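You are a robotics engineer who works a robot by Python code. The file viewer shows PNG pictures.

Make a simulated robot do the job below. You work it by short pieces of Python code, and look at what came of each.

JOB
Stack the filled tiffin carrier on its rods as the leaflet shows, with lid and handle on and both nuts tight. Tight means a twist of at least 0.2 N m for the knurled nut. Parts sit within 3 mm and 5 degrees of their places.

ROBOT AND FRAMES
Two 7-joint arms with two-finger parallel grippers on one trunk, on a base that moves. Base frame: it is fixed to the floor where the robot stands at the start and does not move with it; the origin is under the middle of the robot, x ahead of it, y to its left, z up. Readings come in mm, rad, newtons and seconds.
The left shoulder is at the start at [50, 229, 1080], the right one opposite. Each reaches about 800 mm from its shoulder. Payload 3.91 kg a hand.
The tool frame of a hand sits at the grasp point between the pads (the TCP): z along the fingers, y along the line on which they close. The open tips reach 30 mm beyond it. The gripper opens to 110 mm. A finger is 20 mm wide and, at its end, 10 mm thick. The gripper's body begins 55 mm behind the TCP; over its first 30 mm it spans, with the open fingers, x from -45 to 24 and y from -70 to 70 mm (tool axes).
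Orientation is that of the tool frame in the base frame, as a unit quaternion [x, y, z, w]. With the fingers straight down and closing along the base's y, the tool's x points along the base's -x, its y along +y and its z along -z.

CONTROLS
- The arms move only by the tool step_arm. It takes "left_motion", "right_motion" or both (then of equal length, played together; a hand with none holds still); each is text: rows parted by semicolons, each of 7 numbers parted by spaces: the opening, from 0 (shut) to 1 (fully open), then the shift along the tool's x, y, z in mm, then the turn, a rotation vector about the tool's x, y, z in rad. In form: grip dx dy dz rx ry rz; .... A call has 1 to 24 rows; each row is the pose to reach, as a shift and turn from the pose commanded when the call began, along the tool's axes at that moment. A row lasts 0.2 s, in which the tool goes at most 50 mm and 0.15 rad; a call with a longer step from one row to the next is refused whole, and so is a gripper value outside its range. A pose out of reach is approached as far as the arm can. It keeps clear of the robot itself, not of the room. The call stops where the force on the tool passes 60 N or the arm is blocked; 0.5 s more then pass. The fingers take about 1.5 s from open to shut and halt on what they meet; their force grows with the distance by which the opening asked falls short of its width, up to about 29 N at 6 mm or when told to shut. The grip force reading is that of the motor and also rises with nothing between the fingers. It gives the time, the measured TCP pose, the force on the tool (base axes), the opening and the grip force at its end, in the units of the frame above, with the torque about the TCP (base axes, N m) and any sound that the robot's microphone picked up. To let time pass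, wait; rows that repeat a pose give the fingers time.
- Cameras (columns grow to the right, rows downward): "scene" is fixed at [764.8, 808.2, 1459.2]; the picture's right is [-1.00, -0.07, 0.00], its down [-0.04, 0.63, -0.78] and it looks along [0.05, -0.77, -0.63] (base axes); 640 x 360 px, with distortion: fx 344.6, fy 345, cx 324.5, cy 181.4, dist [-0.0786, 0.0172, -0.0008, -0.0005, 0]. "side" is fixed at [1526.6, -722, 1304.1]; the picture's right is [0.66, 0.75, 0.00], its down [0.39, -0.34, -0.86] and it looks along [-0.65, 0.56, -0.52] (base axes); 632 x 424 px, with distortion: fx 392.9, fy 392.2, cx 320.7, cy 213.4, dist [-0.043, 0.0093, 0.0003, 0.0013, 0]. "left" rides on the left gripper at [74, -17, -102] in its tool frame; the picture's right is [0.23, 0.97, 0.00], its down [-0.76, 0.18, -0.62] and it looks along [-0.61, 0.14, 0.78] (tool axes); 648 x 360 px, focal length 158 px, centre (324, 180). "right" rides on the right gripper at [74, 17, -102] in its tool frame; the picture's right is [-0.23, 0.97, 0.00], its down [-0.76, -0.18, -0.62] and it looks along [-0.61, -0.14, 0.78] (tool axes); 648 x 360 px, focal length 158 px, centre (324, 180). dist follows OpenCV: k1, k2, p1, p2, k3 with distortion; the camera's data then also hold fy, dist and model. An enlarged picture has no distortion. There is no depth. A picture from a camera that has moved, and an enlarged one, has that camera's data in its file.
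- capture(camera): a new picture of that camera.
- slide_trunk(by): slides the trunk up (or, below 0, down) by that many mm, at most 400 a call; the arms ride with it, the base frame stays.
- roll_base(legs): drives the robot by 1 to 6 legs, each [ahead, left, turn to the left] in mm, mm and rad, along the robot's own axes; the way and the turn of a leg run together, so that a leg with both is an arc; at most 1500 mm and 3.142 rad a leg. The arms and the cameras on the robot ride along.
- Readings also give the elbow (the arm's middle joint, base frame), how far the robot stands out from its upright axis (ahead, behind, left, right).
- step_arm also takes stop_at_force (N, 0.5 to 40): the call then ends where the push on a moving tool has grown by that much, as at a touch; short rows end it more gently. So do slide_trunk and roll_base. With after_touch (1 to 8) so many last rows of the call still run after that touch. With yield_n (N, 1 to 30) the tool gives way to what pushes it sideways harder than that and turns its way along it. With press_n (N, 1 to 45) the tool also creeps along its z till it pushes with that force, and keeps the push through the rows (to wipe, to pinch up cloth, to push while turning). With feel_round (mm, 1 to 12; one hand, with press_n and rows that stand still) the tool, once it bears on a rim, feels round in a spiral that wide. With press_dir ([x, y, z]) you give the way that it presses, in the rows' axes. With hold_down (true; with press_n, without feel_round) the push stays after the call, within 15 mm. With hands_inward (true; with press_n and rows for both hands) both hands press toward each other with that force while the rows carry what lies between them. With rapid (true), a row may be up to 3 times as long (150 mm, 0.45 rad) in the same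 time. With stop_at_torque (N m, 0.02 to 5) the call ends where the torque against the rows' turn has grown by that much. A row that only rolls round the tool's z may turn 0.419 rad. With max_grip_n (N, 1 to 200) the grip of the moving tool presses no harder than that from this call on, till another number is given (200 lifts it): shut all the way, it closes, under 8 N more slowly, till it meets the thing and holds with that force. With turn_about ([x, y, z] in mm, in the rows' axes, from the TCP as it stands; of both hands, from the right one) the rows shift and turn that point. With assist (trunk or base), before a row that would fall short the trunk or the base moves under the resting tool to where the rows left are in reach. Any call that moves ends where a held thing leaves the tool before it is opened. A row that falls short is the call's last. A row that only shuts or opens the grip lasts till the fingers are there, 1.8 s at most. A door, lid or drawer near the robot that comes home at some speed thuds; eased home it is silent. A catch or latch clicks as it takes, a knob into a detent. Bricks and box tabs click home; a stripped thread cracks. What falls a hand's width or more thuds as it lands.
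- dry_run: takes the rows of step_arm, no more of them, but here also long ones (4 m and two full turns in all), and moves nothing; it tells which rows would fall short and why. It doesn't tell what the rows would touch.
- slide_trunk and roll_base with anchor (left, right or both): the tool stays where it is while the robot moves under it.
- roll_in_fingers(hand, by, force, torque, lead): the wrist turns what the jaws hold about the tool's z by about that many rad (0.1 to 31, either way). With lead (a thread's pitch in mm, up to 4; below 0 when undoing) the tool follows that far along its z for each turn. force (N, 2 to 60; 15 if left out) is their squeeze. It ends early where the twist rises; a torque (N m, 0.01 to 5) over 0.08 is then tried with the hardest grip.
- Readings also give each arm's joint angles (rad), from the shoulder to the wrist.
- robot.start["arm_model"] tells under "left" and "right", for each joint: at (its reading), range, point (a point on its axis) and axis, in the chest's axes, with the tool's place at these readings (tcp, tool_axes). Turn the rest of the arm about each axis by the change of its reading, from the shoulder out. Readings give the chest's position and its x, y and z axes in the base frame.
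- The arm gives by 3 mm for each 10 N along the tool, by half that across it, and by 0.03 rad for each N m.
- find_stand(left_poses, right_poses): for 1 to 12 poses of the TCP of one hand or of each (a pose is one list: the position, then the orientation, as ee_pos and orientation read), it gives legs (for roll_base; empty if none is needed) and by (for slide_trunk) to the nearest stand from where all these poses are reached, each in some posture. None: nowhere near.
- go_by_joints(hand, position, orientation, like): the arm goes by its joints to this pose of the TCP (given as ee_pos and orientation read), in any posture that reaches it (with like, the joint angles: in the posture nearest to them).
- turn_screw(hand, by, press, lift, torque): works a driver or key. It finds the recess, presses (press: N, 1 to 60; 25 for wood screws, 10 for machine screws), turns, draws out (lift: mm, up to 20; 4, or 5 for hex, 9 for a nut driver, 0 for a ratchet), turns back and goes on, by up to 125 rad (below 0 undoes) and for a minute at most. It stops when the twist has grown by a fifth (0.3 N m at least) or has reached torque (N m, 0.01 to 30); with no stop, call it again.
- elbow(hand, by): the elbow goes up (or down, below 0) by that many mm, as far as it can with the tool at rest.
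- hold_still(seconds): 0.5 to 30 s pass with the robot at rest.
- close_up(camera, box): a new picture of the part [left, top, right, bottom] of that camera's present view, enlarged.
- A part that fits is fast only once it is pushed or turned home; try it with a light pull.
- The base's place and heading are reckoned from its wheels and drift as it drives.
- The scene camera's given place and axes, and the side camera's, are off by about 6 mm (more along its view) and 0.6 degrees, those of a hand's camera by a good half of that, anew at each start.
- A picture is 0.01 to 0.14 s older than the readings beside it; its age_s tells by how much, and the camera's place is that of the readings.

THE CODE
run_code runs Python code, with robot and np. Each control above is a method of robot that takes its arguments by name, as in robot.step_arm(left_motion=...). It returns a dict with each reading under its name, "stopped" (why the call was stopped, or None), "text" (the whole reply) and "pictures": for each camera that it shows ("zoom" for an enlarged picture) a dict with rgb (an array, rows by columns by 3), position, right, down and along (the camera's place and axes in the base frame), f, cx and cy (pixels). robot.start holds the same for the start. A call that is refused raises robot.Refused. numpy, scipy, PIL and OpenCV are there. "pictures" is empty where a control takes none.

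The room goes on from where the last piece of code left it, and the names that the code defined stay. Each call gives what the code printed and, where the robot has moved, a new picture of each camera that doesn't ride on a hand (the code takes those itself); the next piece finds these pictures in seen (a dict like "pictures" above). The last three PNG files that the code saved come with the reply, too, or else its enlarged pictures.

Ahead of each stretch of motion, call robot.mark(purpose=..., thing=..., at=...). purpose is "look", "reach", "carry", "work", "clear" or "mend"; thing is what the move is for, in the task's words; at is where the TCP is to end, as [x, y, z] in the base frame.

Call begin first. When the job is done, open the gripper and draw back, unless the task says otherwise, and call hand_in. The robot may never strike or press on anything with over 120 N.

Request:
begin()

```text
The code runs in /workdir/runs/start0.
t: 0.0
left_ee_pos: [521.8, 297.4, 1047.9]
left_orientation: [-0.001, 1.0, -0.001, 0.0]
left_contact_force: [0.2, 0.7, 0.3]
left_wrist_torque: [-0.01, -0.03, 0.01]
left_gripper_width: 110.0
left_gripper_force: 0.1
left_joint angles: [1.672, 0.768, -1.208, 1.347, 1.546, -2.011, 0.586]
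left_elbow: [283.9, 430.8, 1112.8]
right_ee_pos: [400.7, -117.9, 1013.8]
right_orientation: [0.001, 1.0, 0.0, 0.001]
right_contact_force: [-0.3, 0.1, -0.6]
right_wrist_torque: [-0.02, 0.02, 0.01]
right_gripper_width: 109.8
right_gripper_force: 0.0
right_joint angles: [1.669, 0.611, -1.279, 1.902, -1.375, 1.869, -1.808]
right_elbow: [310.2, -391.0, 1110.8]
trunk travel left (down, up): [-300.0, 203.0]
robot x, y, heading: [1.2, -1.4, 0.0]
stands out: [569.0, 295.0, 500.0, 456.0]
chest position: [-0.4, 0.1, 1080.3]
chest axes: [[1.0, 0.0, 0.0], [0.0, 1.0, 0.0], [0.0, 0.0, 1.0]]
at 0 s; pictures: scene, side
```

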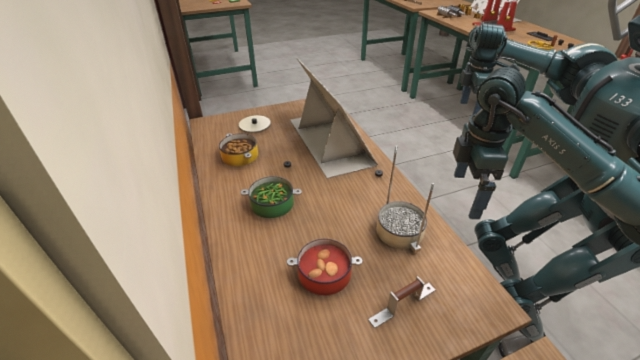

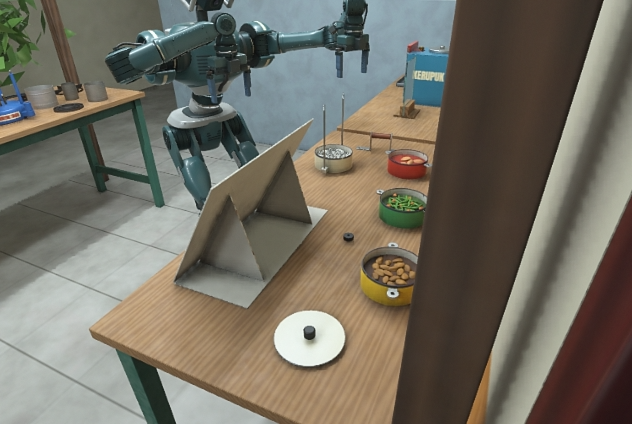

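```python
from PIL import Image
import numpy as np, json
print(robot.start.keys())
print(robot.start['arm_model'])
P={}
for c in ['left','right']:
    r=robot.capture(camera=c)
    p=r['pictures'][c]
    P[c]=p
    print({k:v for k,v in p.items() if k!='rgb'})
    Image.fromarray(p['rgb']).resize((1296,720),Image.LANCZOS).save(f'{c}.png')
for c in ['scene','side']:
    print({k:v for k,v in robot.start['pictures'][c].items() if k!='rgb'})
```

```text
dict_keys(['stopped', 'text', 't', 'left_ee_pos', 'left_orientation', 'left_contact_force', 'left_wrist_torque', 'left_gripper_width', 'left_gripper_force', 'left_joint angles', 'left_elbow', 'right_ee_pos', 'right_orientation', 'right_contact_force', 'right_wrist_torque', 'right_gripper_width', 'right_gripper_force', 'right_joint angles', 'right_elbow', 'trunk travel left (down, up)', 'robot x, y, heading', 'stands out', 'chest position', 'chest axes', 'pictures', 'arm_model'])
{'left': {'at': [1.67255, 0.76864, -1.20759, 1.34705, 1.54671, -2.0101, 0.58678], 'range': [[-1.15192, 2.96706], [-0.40143, 2.56563], [-2.56563, 2.56563], [0.03491, 2.51327], [-2.86234, 2.86234], [-2.00713, 2.00713], [-3.00197, 3.00197]], 'point': [[50.0, 164.6, 0.0], [50.0, 229.0, 0.0], [116.5, 293.6, 6.8], [283.9, 431.0, 31.0], [367.5, 399.5, 71.4], [521.3, 297.3, 158.2], [521.3, 297.3, 103.2]], 'axis': [[0.0, -1.0, 0.0], [-0.1016, 0.0, 0.9948], [-0.7152, -0.6951, -0.0731], [0.3407, -0.2554, -0.9048], [-0.7538, 0.501, -0.4252], [-0.5535, -0.8328, 0.0], [0.0001, 0.0, 1.0]], 'slides': [False, False, False, False, False, False, False], 'tcp': [521.3, 297.3, -31.8], 'tool_axes': [[-1.0, -0.0002, 0.0001], [-0.0002, 1.0, 0.0], [-0.0001, 0.0, -1.0]]}, 'right': {'at': [1.66819, 0.61139, -1.27985, 1.90293, -1.37532, 1.86977, -1.80834], 'range': [[-1.15192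, 2.96706], [-0.40143, 2.56563], [-2.56563, 2.56563], [0.03491, 2.51327], [-2.86234, 2.86234], [-2.00713, 2.00713], [-3.00197, 3.00197]], 'point': [[50.0, -164.6, 0.0], [50.0, -229.0, 0.0], [125.8, -282.4, 7.4], [313.0, -391.2, 31.4], [353.5, -307.8, 63.4], [399.4, -118.4, 123.5], [399.4, -118.4, 68.5]], 'axis': [[0.0, -1.0, 0.0], [0.0972, 0.0, -0.9953], [0.815, -0.574, 0.0796], [-0.257, -0.2349, 0.9374], [0.2252, 0.9287, 0.2945], [-0.9718, 0.2357, -0.0001], [0.0001, -0.0002, -1.0]], 'slides': [False, False, False, False, False, False, False], 'tcp': [399.4, -118.4, -66.5], 'tool_axes': [[-1.0, 0.0004, -0.0001], [0.0004, 1.0, -0.0002], [0.0001, -0.0002, -1.0]]}}
{'position': array([ 448. ,  278.8, 1150.7]), 'right': array([-2.267e-01,  9.740e-01, -3.000e-04]), 'down': array([0.7618, 0.1775, 0.623 ]), 'along': array([ 0.6067,  0.141 , -0.7823]), 'f': 158.2, 'cx': 324.0, 'cy': 180.0, 'age_s': 0.026}
{'position': array([ 324.6, -100.9, 1115.3]), 'right': array([0.2278, 0.9738, 0.0019]), 'down': array([ 0.7604, -0.1791,  0.6243]), 'along': array([ 0.6082, -0.1407, -0.7812]), 'f': 158.2, 'cx': 324.0, 'cy': 180.0, 'age_s': 0.021}
{'position': array([ 764.8,  808.2, 1459.2]), 'right': array([-0.9978, -0.0666,  0.    ]), 'down': array([-0.042 ,  0.6289, -0.7763]), 'along': array([ 0.0517, -0.7746, -0.6303]), 'f': 344.6, 'cx': 324.5, 'cy': 181.4, 'fy': 345.0, 'dist': array([-0.0786,  0.0172, -0.0008, -0.0005,  0.    ]), 'model': 'radial', 'age_s': 0.021}
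{'position': array([1526.6, -722. , 1304.1]), 'right': array([0.6581, 0.7529, 0.    ]), 'down': array([ 0.3878, -0.339 , -0.8572]), 'along': array([-0.6454,  0.5641, -0.515 ]), 'f': 392.9, 'cx': 320.7, 'cy': 213.4, 'fy': 392.2, 'dist': array([-0.043 ,  0.0093,  0.0003,  0.0013,  0.    ]), 'model': 'radial', 'age_s': 0.028}
at 0 s; pictures: left.png, right.png
```

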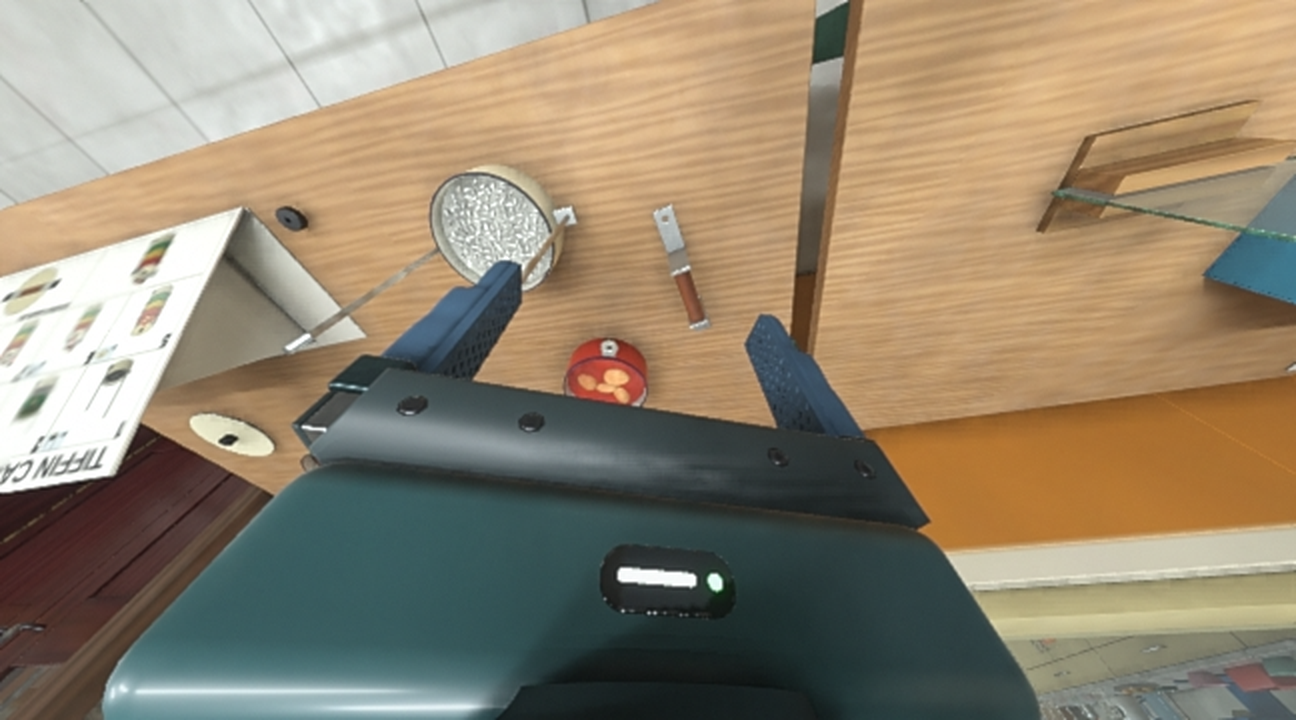

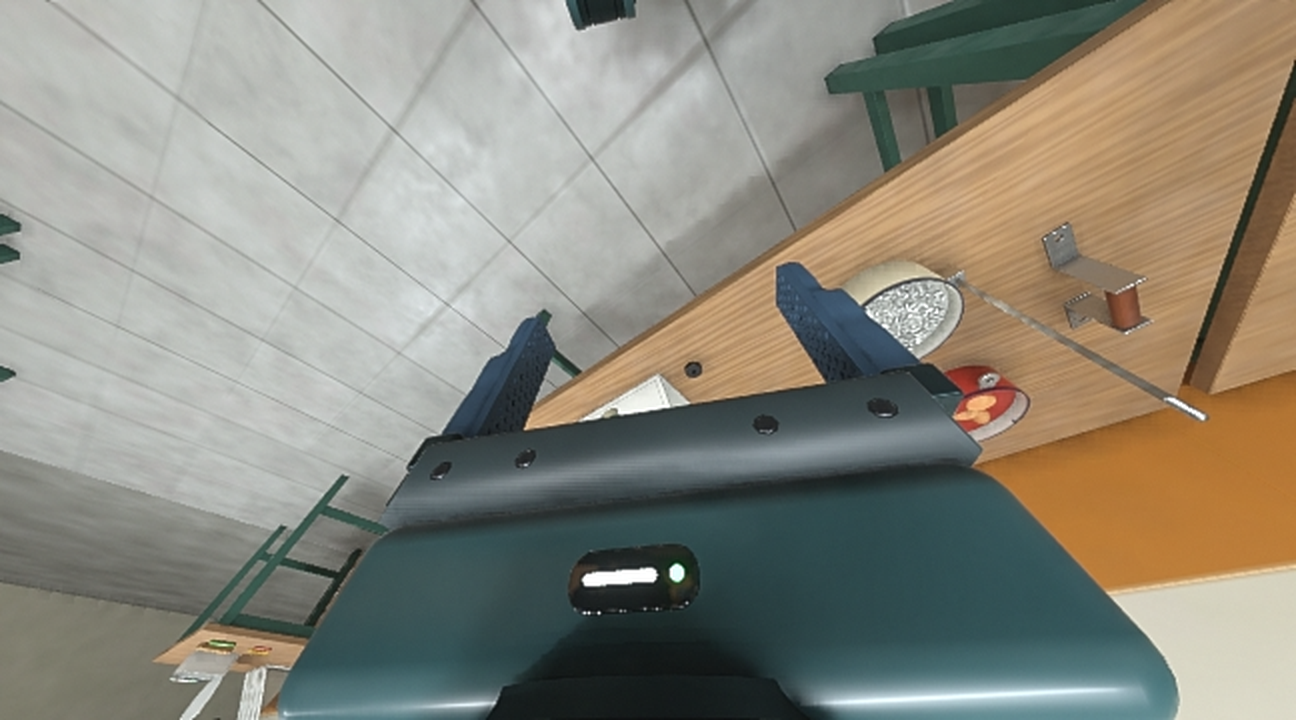

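```python
def zoom(cam,box,name,rot=0,scale=1):
    r=robot.close_up(camera=cam,box=[int(b) for b in box])
    p=r['pictures']['zoom']
    im=Image.fromarray(p['rgb'])
    if scale!=1: im=im.resize((int(im.width*scale),int(im.height*scale)),Image.LANCZOS)
    if rot: im=im.rotate(rot,expand=True)
    if name: im.save(name)
    return p
z=zoom('left',[0,95,130,255],'z1.png',rot=180,scale=2)
print({k:v for k,v in z.items() if k!='rgb'}, z['rgb'].shape)
z=zoom('left',[0,110,90,200],'z2.png',rot=180,scale=2)
print({k:v for k,v in z.items() if k!='rgb'}, z['rgb'].shape)
z=zoom('left',[0,160,90,250],'z3.png',rot=180,scale=2)
```

```text
{'position': array([ 448. ,  278.8, 1150.7]), 'right': array([-2.267e-01,  9.740e-01, -3.000e-04]), 'down': array([0.7618, 0.1775, 0.623 ]), 'along': array([ 0.6067,  0.141 , -0.7823]), 'f': 355.8, 'cx': 729.0, 'cy': 191.2, 'age_s': 0.026} (360, 648, 3)
{'position': array([ 448. ,  278.8, 1150.7]), 'right': array([-2.267e-01,  9.740e-01, -3.000e-04]), 'down': array([0.7618, 0.1775, 0.623 ]), 'along': array([ 0.6067,  0.141 , -0.7823]), 'f': 632.6, 'cx': 1296.0, 'cy': 280.0, 'age_s': 0.026} (360, 648, 3)
at 0 s; pictures: z1.png, z2.png, z3.png
```

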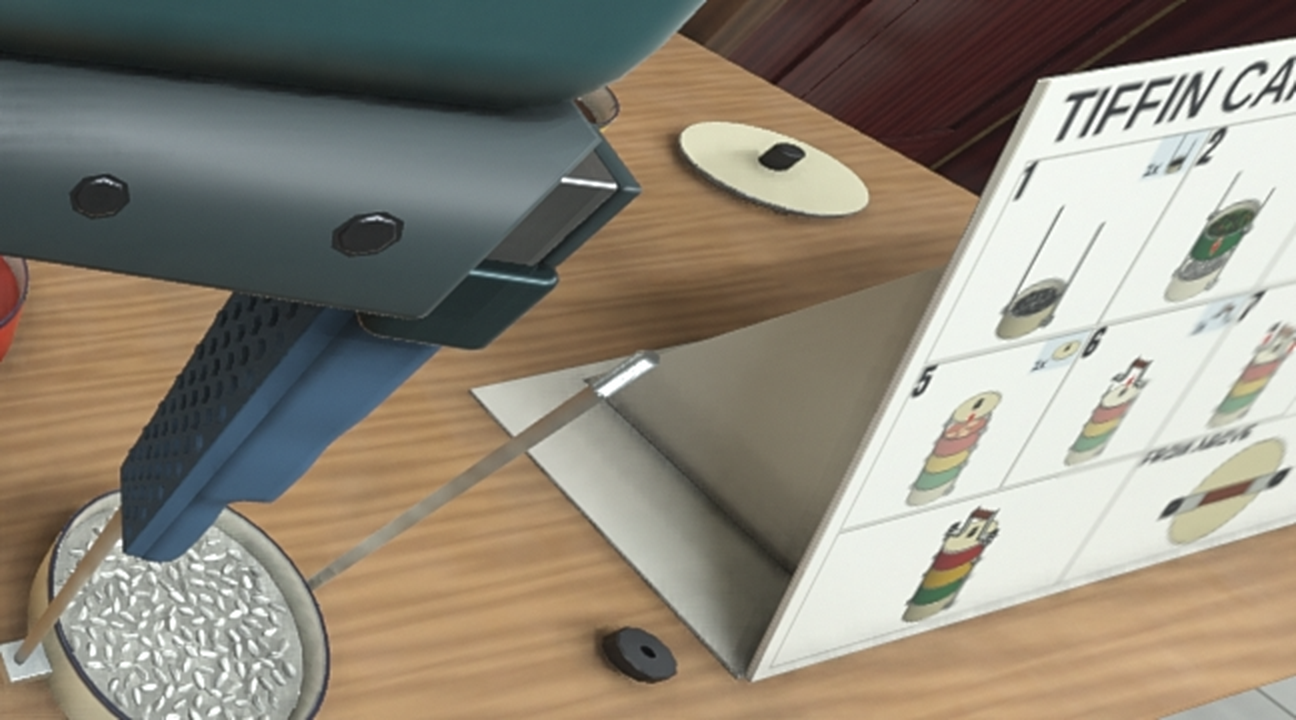

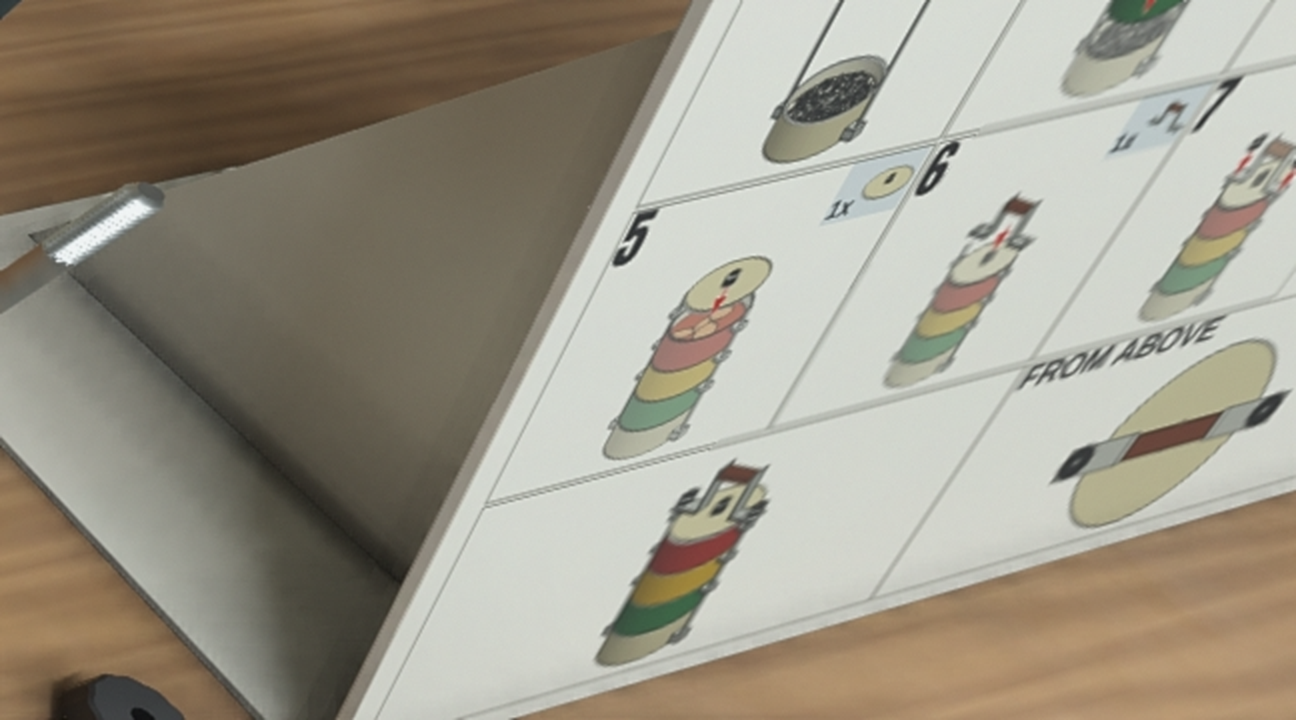

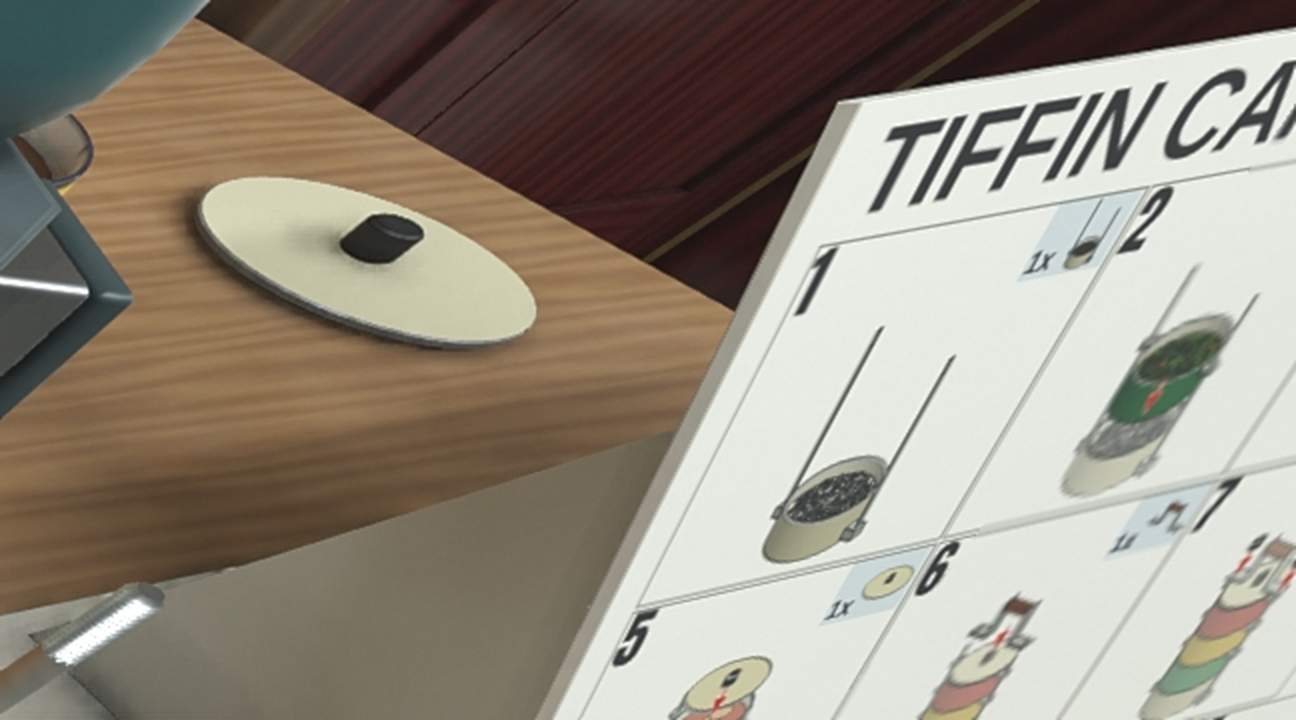

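```python
Z={}
Z['s_base']=zoom('scene',[350,135,470,265],'z1.png',scale=2)
Z['s_red']=zoom('scene',[270,225,450,335],'z2.png',scale=2)
Z['s_gy']=zoom('scene',[200,105,340,225],'z3.png',scale=2)
for k in Z: print(k,{a:v for a,v in Z[k].items() if a!='rgb'}, Z[k]['rgb'].shape)
```

```text
s_base {'position': array([ 764.8,  808.2, 1459.2]), 'right': array([-0.9978, -0.0666,  0.    ]), 'down': array([-0.042 ,  0.6289, -0.7763]), 'along': array([ 0.0517, -0.7746, -0.6303]), 'f': 934.6, 'cx': 84.1, 'cy': 127.3, 'age_s': 0.021} (358, 640, 3)
s_red {'position': array([ 764.8,  808.2, 1459.2]), 'right': array([-0.9978, -0.0666,  0.    ]), 'down': array([-0.042 ,  0.6289, -0.7763]), 'along': array([ 0.0517, -0.7746, -0.6303]), 'f': 1083.2, 'cx': 204.3, 'cy': -137.3, 'age_s': 0.021} (358, 640, 3)
s_gy {'position': array([ 764.8,  808.2, 1459.2]), 'right': array([-0.9978, -0.0666,  0.    ]), 'down': array([-0.042 ,  0.6289, -0.7763]), 'along': array([ 0.0517, -0.7746, -0.6303]), 'f': 1017.5, 'cx': 483.0, 'cy': 228.1, 'age_s': 0.021} (358, 640, 3)
at 0 s; pictures: z1.png, z2.png, z3.png
```

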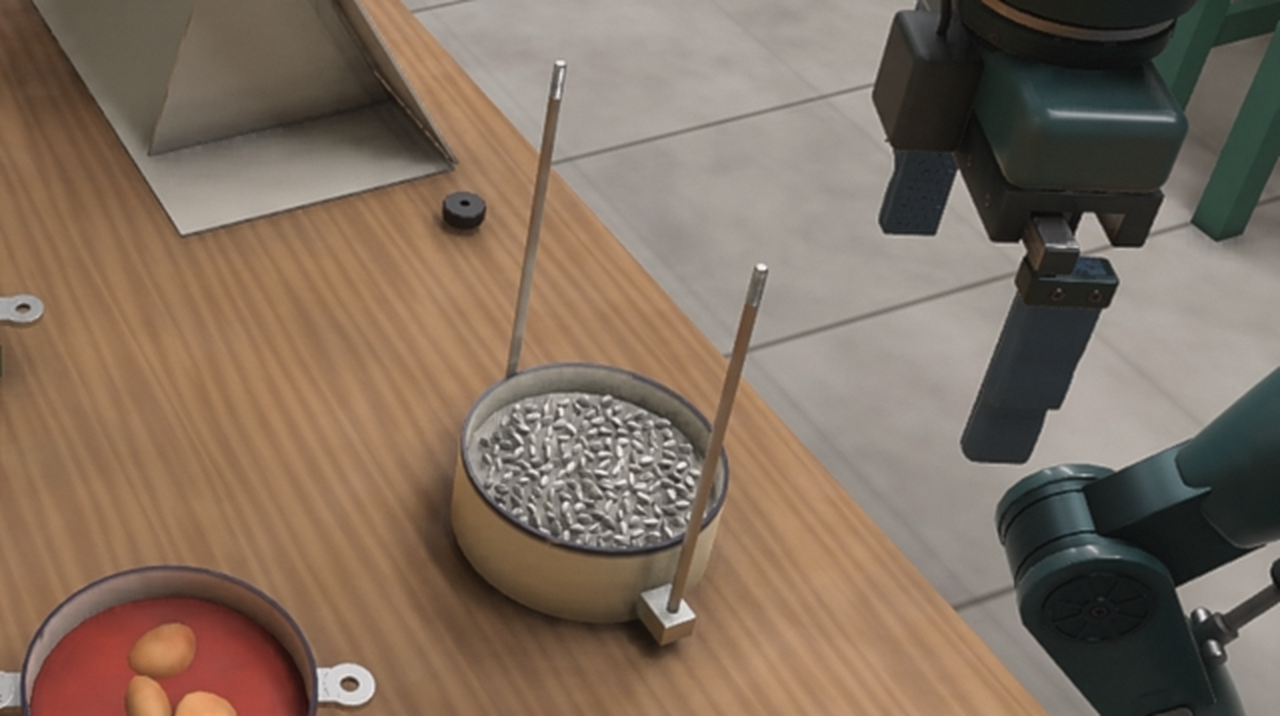

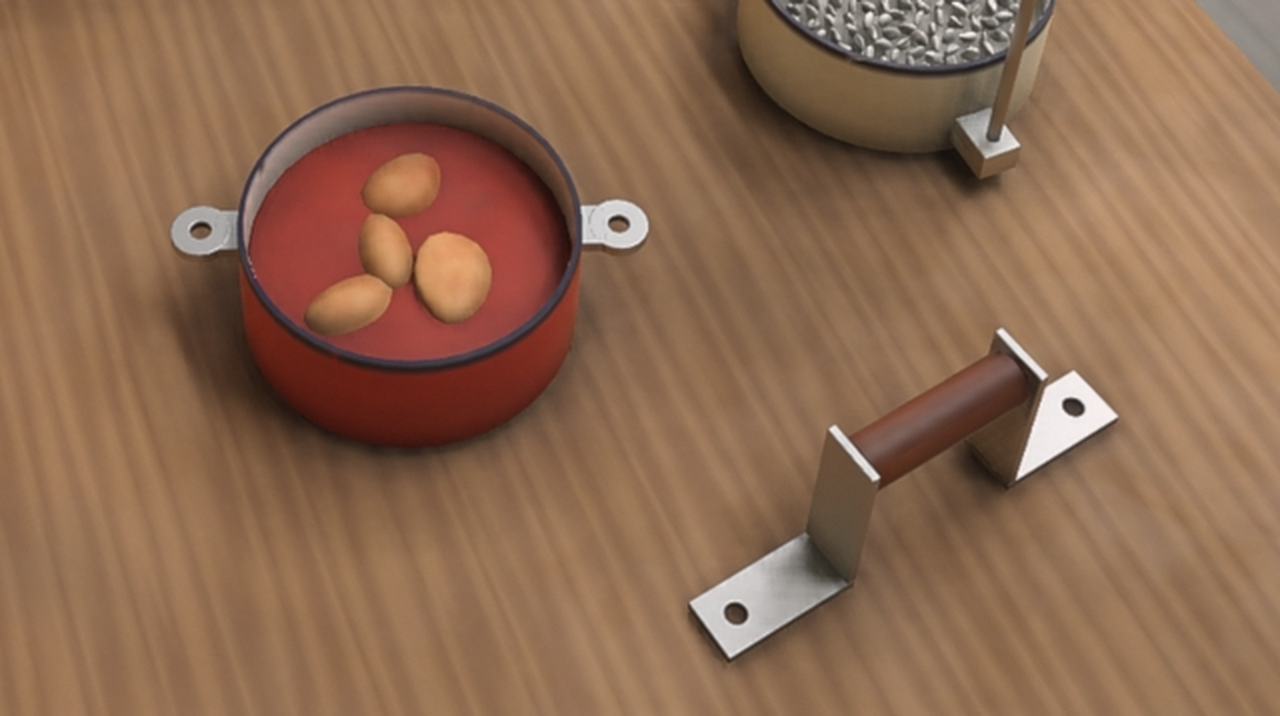

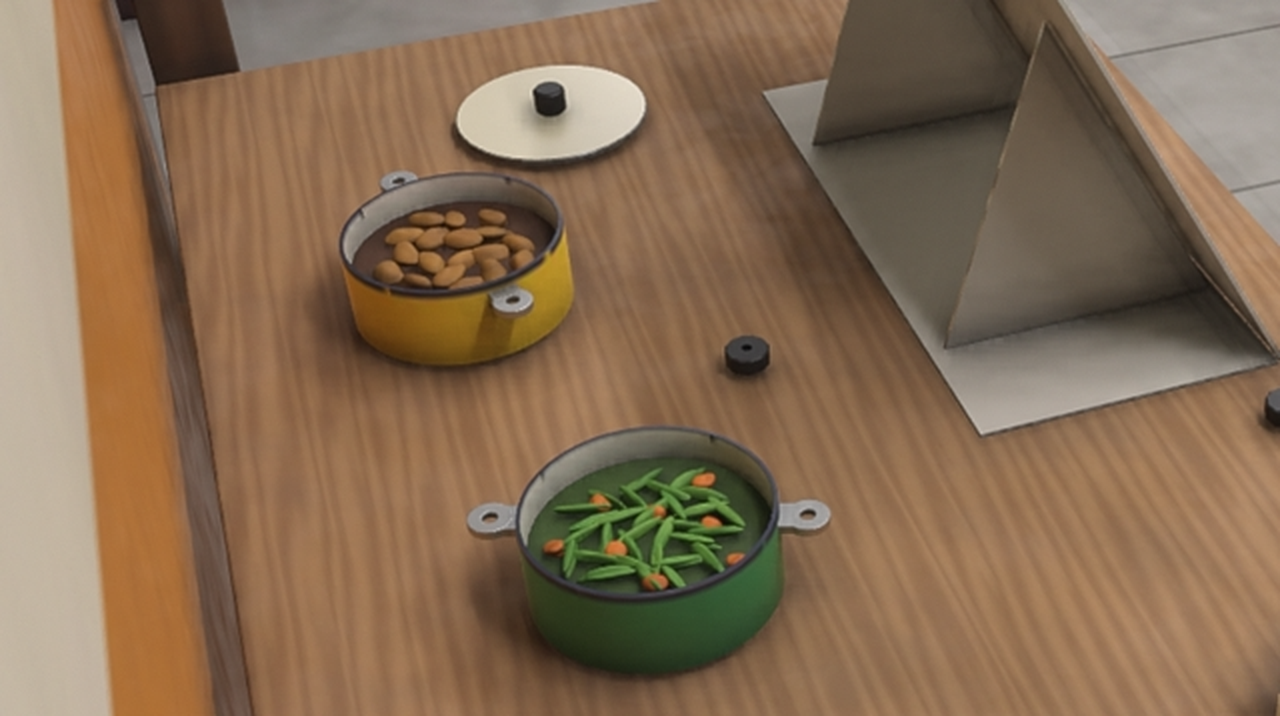

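```python
Z['d_base']=zoom('side',[300,85,440,185],'z1.png',scale=2)
Z['d_g']=zoom('side',[330,175,440,255],'z2.png',scale=2)
Z['d_y']=zoom('side',[265,230,435,375],'z3.png',scale=2)
for k in Z: print(k,{a:v for a,v in Z[k].items() if a!='rgb'}, Z[k]['rgb'].shape)
```

```text
s_base {'position': array([ 764.8,  808.2, 1459.2]), 'right': array([-0.9978, -0.0666,  0.    ]), 'down': array([-0.042 ,  0.6289, -0.7763]), 'along': array([ 0.0517, -0.7746, -0.6303]), 'f': 934.6, 'cx': 84.1, 'cy': 127.3, 'age_s': 0.021} (358, 640, 3)
s_red {'position': array([ 764.8,  808.2, 1459.2]), 'right': array([-0.9978, -0.0666,  0.    ]), 'down': array([-0.042 ,  0.6289, -0.7763]), 'along': array([ 0.0517, -0.7746, -0.6303]), 'f': 1083.2, 'cx': 204.3, 'cy': -137.3, 'age_s': 0.021} (358, 640, 3)
s_gy {'position': array([ 764.8,  808.2, 1459.2]), 'right': array([-0.9978, -0.0666,  0.    ]), 'down': array([-0.042 ,  0.6289, -0.7763]), 'along': array([ 0.0517, -0.7746, -0.6303]), 'f': 1017.5, 'cx': 483.0, 'cy': 228.1, 'age_s': 0.021} (358, 640, 3)
d_base {'position': array([1526.6, -722. , 1304.1]), 'right': array([0.6581, 0.7529, 0.    ]), 'down': array([ 0.3878, -0.339 , -0.8572]), 'along': array([-0.6454,  0.5641, -0.515 ]), 'f': 1636.8, 'cx': 109.1, 'cy': 540.0, 'age_s': 0.028} (421, 632, 3)
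d_g {'position': array([1526.6, -722. , 1304.1]), 'right': array([0.6581, 0.7529, 0.    ]), 'down': array([ 0.3878, -0.339 , -0.8572]), 'along': array([-0.6454,  0.5641, -0.515 ]), 'f': 2058.1, 'cx': -22.1, 'cy': 202.1, 'age_s': 0.028} (421, 632, 3)
d_y {'position': array([1526.6, -722. , 1304.1]), 'right': array([0.6581, 0.7529, 0.    ]), 'down': array([ 0.3878, -0.339 , -0.8572]), 'along': array([-0.6454,  0.5641, -0.515 ]), 'f': 1127.8, 'cx': 231.2, 'cy': -47.8, 'age_s': 0.028} (421, 632, 3)
at 0 s; pictures: z1.png, z2.png, z3.png
```

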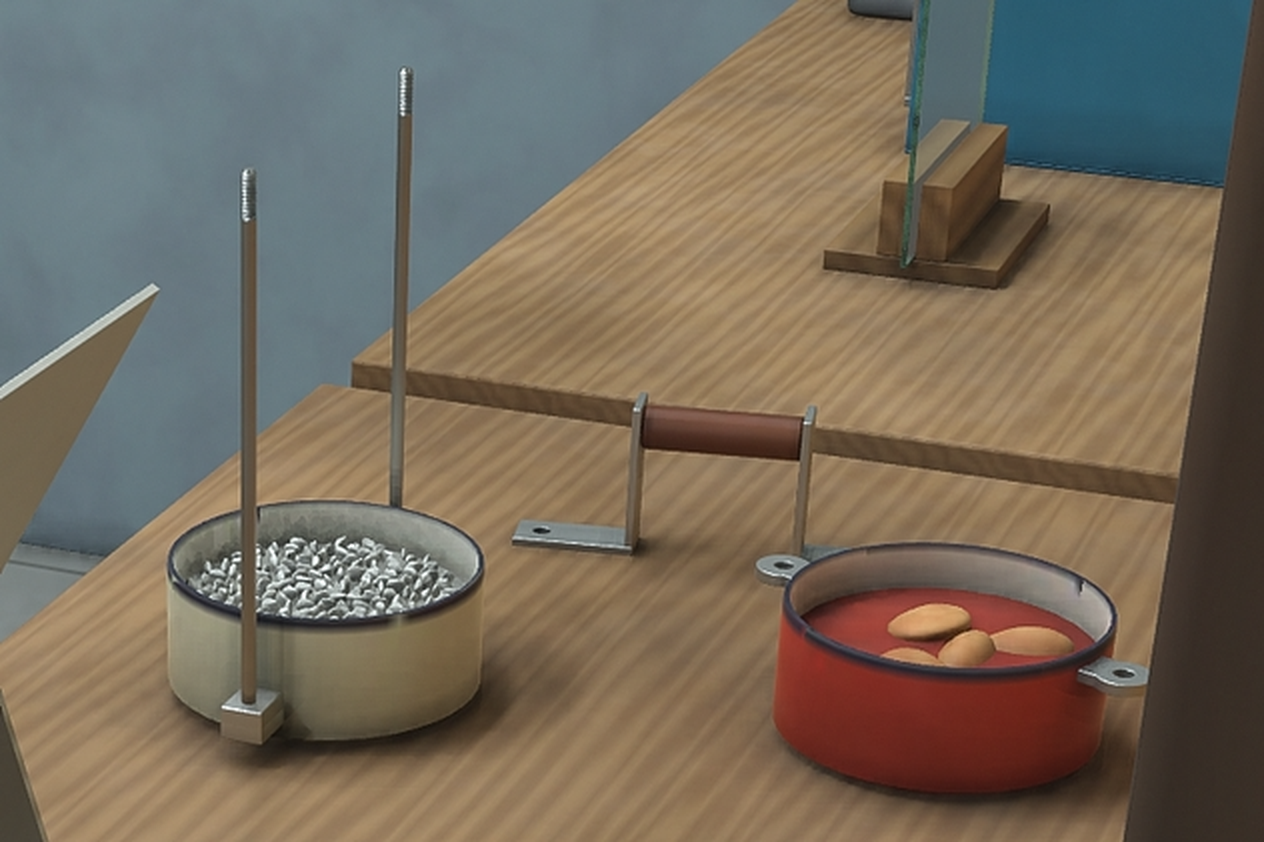

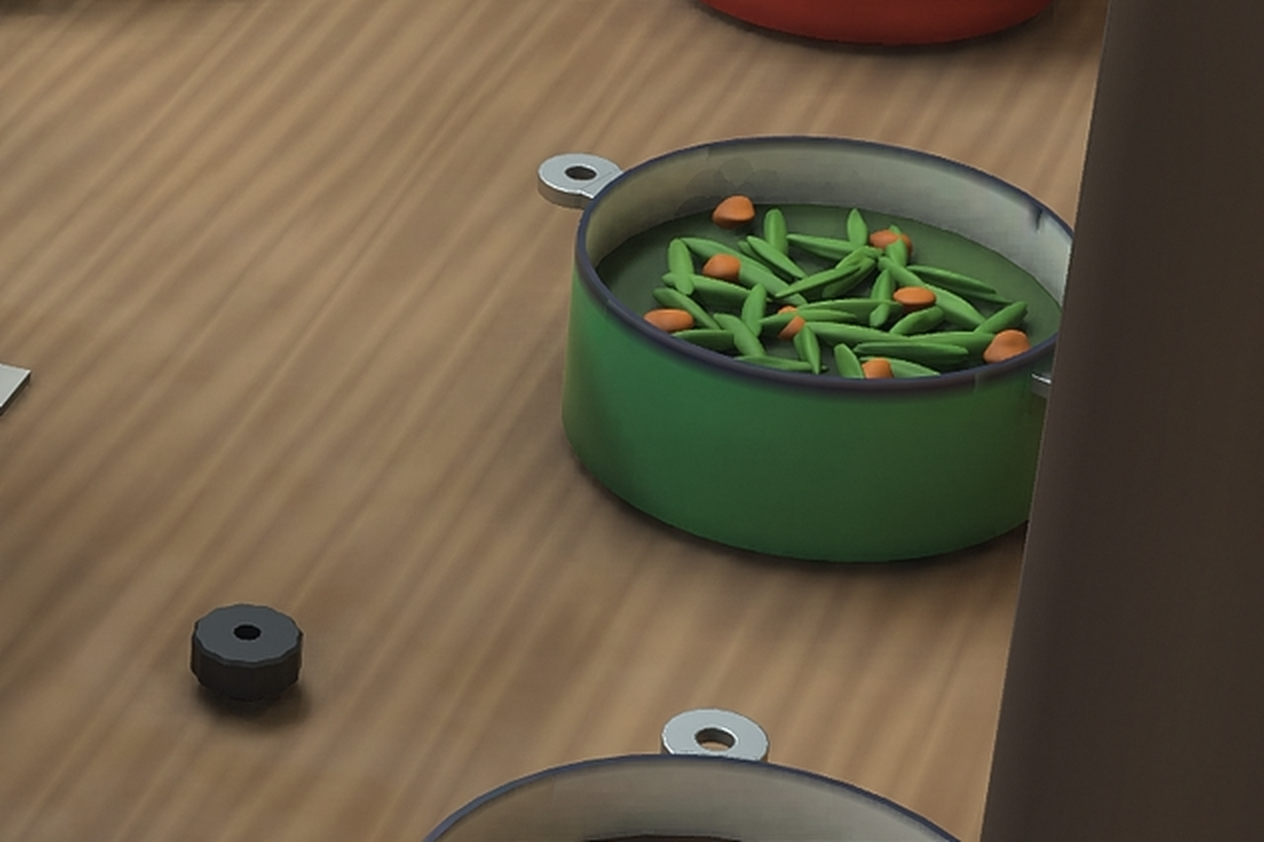

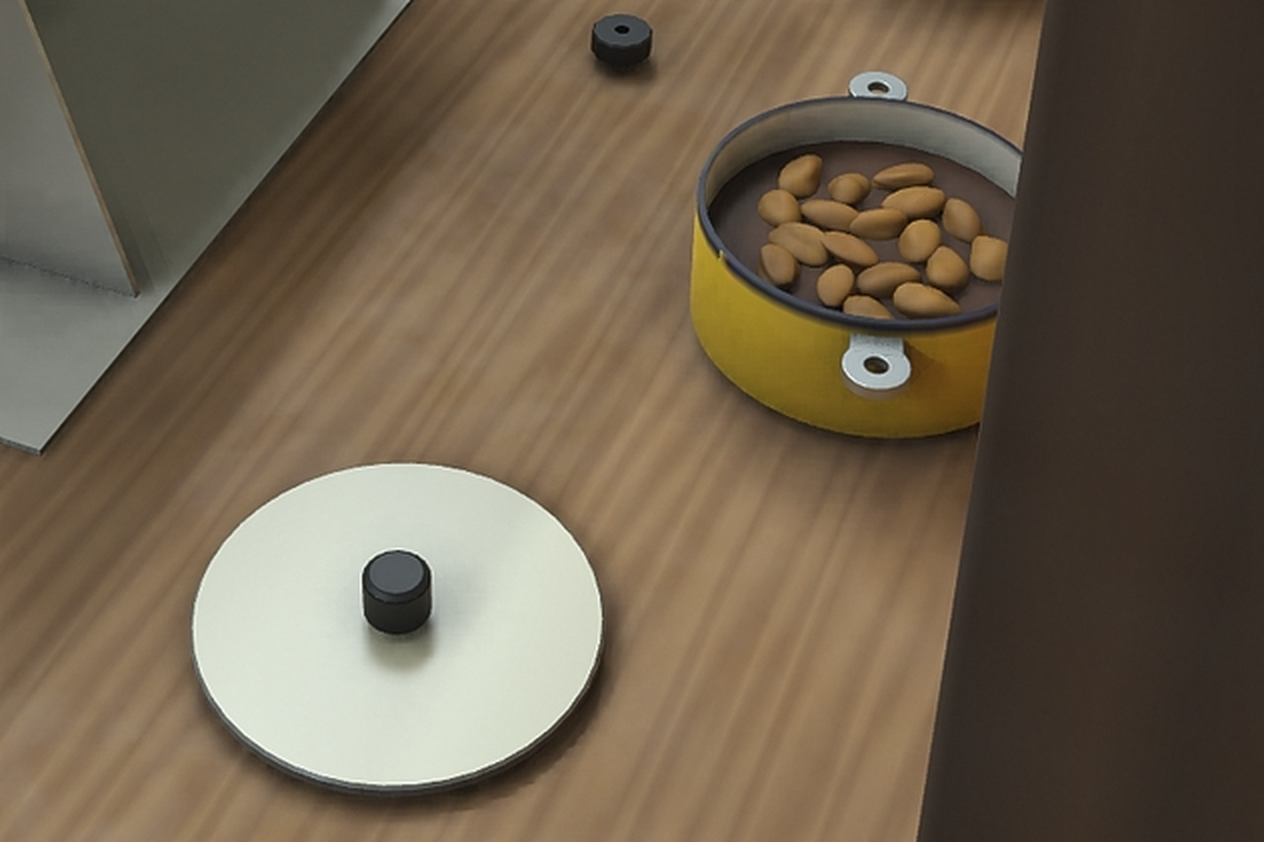

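```python
def ray(p,u,v,s=2):
    # u,v in picture scaled by s (continuous coords, 0 at the edge)
    u=u/s; v=v/s
    d=p['along']+p['right']*(u-p['cx'])/p['f']+p['down']*(v-p['cy'])/p['f']
    return np.array(p['position'],float), d/np.linalg.norm(d)
def tri(rays):
    A=np.zeros((3,3));b=np.zeros(3)
    for o,d in rays:
        M=np.eye(3)-np.outer(d,d);A+=M;b+=M@o
    x=np.linalg.solve(A,b)
    return x,[round(float(np.linalg.norm((np.eye(3)-np.outer(d,d))@(x-o))),1) for o,d in rays]
def onz(r,z):
    o,d=r; return o+d*(z-o[2])/d[2]
def proj(p,X,s=2):
    v=np.array(X,float)-p['position']
    return s*np.array([p['cx']+p['f']*(v@p['right'])/(v@p['along']), p['cy']+p['f']*(v@p['down'])/(v@p['along'])])
np.set_printoptions(precision=2,suppress=True,linewidth=150)
OBS={
'rodR_top':[('s_base',560,64),('d_base',249,170)],
'rodL_top':[('s_base',761,268),('d_base',406,68)],
'red_near':[('s_red',619,224),('d_base',783,566)],
'red_far':[('s_red',201,230),('d_base',1123,674)],
'h_near':[('s_red',1073,406),('d_base',541,530)],
'green_near':[('s_gy',808,513),('d_g',580,173)],
'nut2':[('s_gy',747,347),('d_g',247,632)],
'yel_l':[('s_gy',512,299),('d_y',878,87)],
'yel_r':[('s_gy',398,180),('d_y',876,365)],
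'knob':[('s_gy',549,89),('d_y',397,571)],
}
for k,o in OBS.items():
    print(k,*tri([ray(Z[n],u,v) for n,u,v in o]))
Z['l_base']=zoom('left',[130,70,310,190],'z1.png',scale=2)
Z['l_red']=zoom('left',[260,90,380,210],'z2.png',scale=2)
Z['r_all']=zoom('right',[410,100,620,230],'z3.png',scale=2)
```

```text
rodR_top [634.25  69.16 977.5 ] [4.2, 4.2]
rodL_top [567.3  213.53 977.71] [3.6, 3.6]
red_near [722.67 285.94 791.63] [3.8, 3.8]
red_far [881.05 298.72 791.67] [3.7, 3.7]
h_near [550.4  324.43 746.91] [3.9, 3.9]
green_near [899.08  42.8  792.29] [4.4, 4.4]
nut2 [ 960.4  -141.25  758.24] [4.9, 4.9]
yel_l [1091.83 -132.53  793.36] [3.9, 3.9]
yel_r [1193.46 -255.29  794.  ] [3.9, 3.9]
knob [1138.89 -415.91  769.96] [5.1, 5.1]
at 0 s; pictures: z1.png, z2.png, z3.png
```

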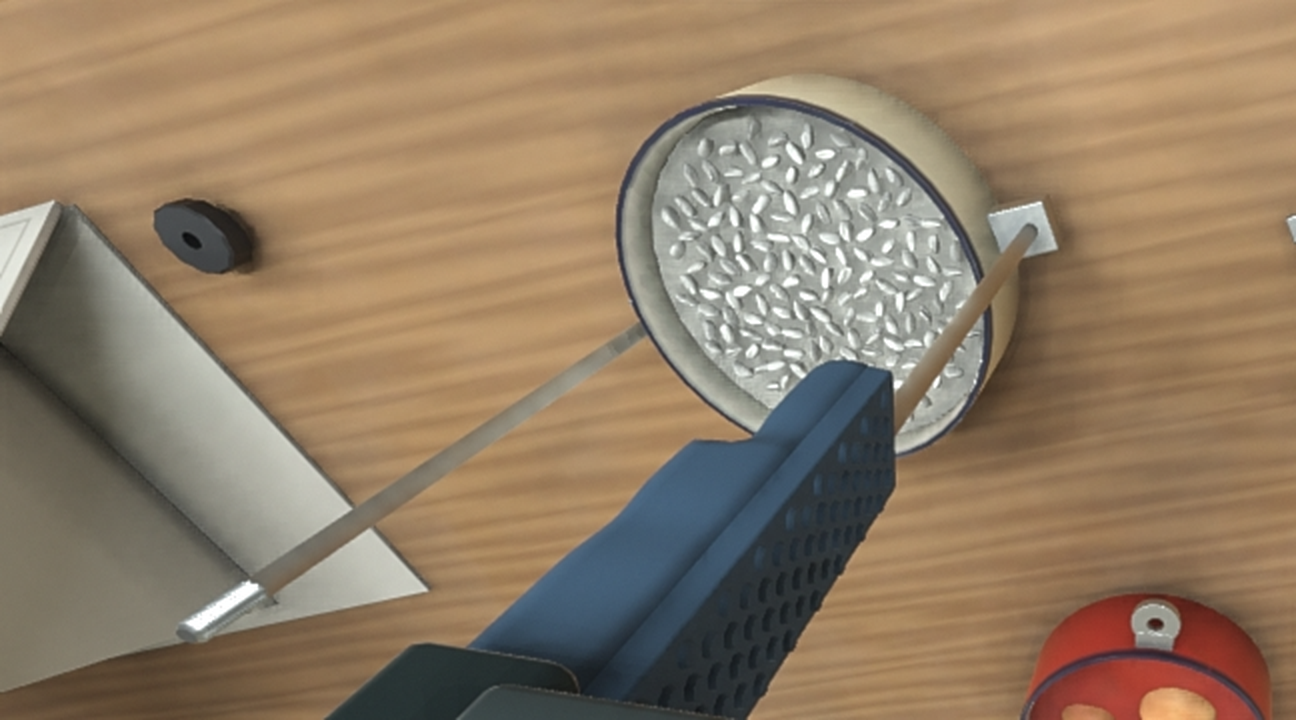

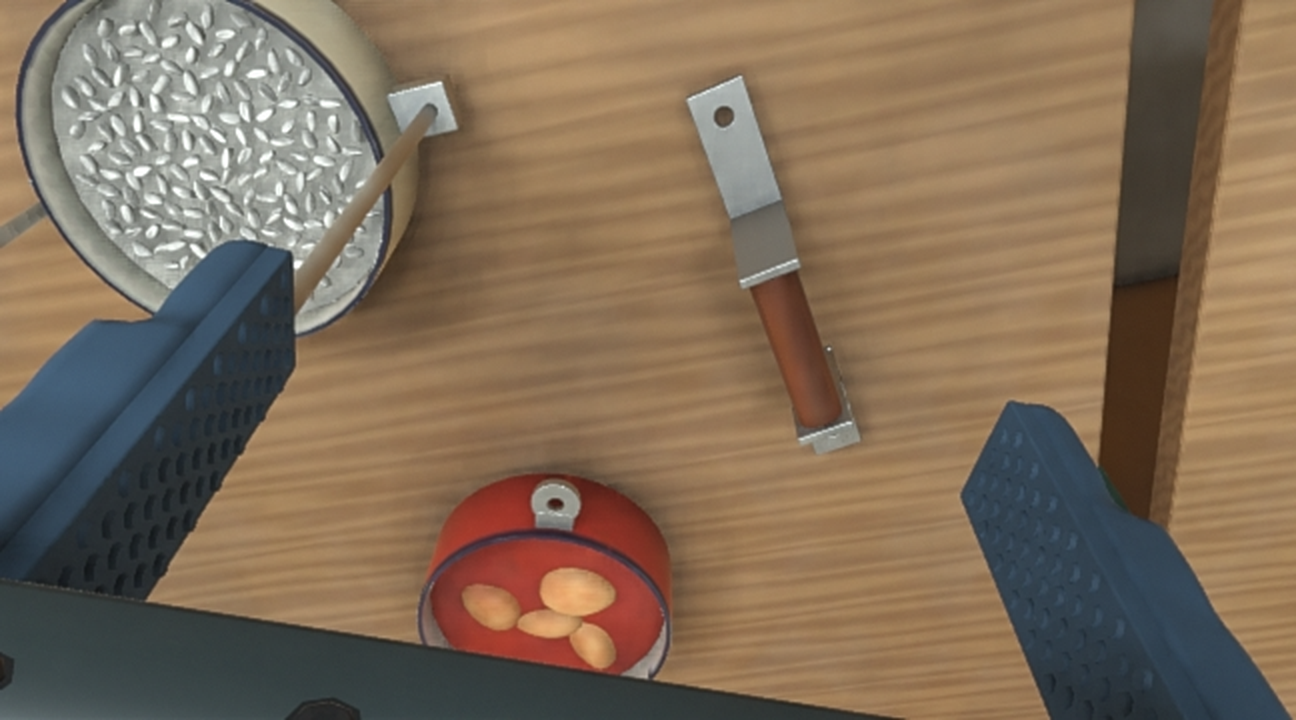

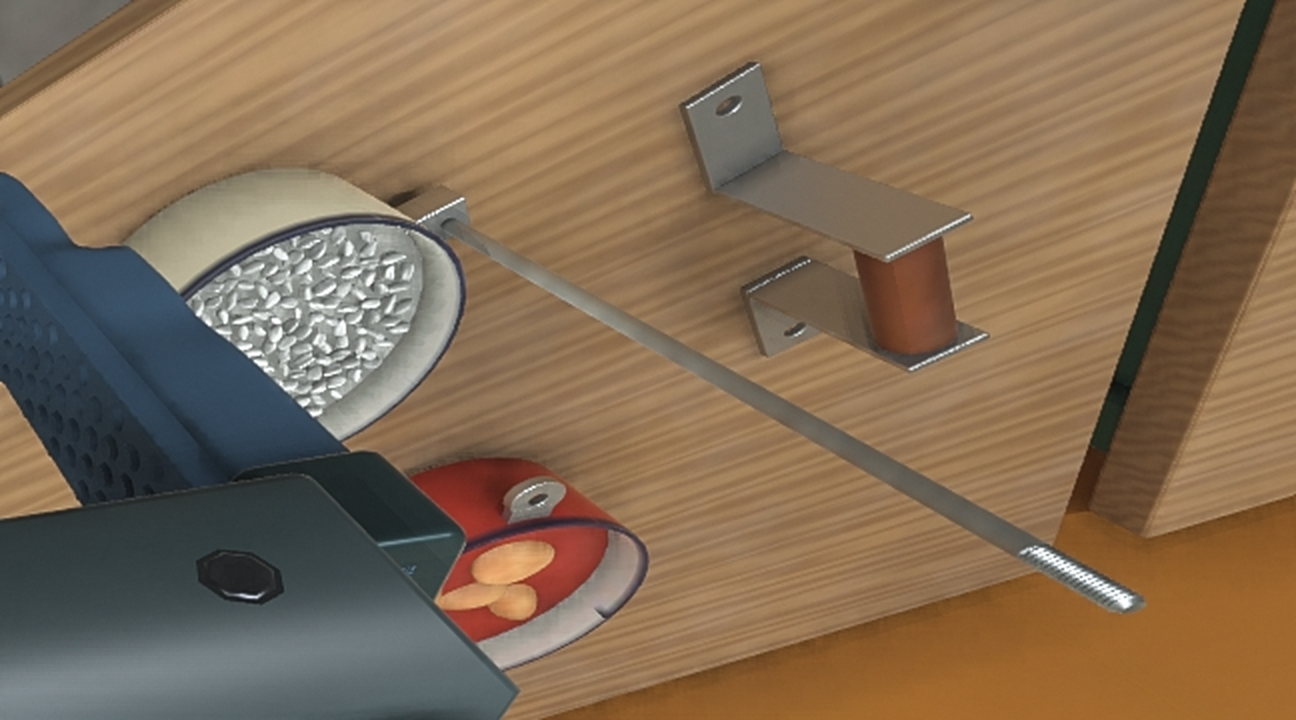

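```python
Z['d_rob']=zoom('side',[90,0,400,260],'z1.png',scale=2)
Z['s_rob']=zoom('scene',[420,120,640,360],'z2.png',scale=2)
Z['d_tab']=zoom('side',[70,110,380,424],'z3.png',scale=2)
```

```text
at 0 s; pictures: z1.png, z2.png, z3.png
```

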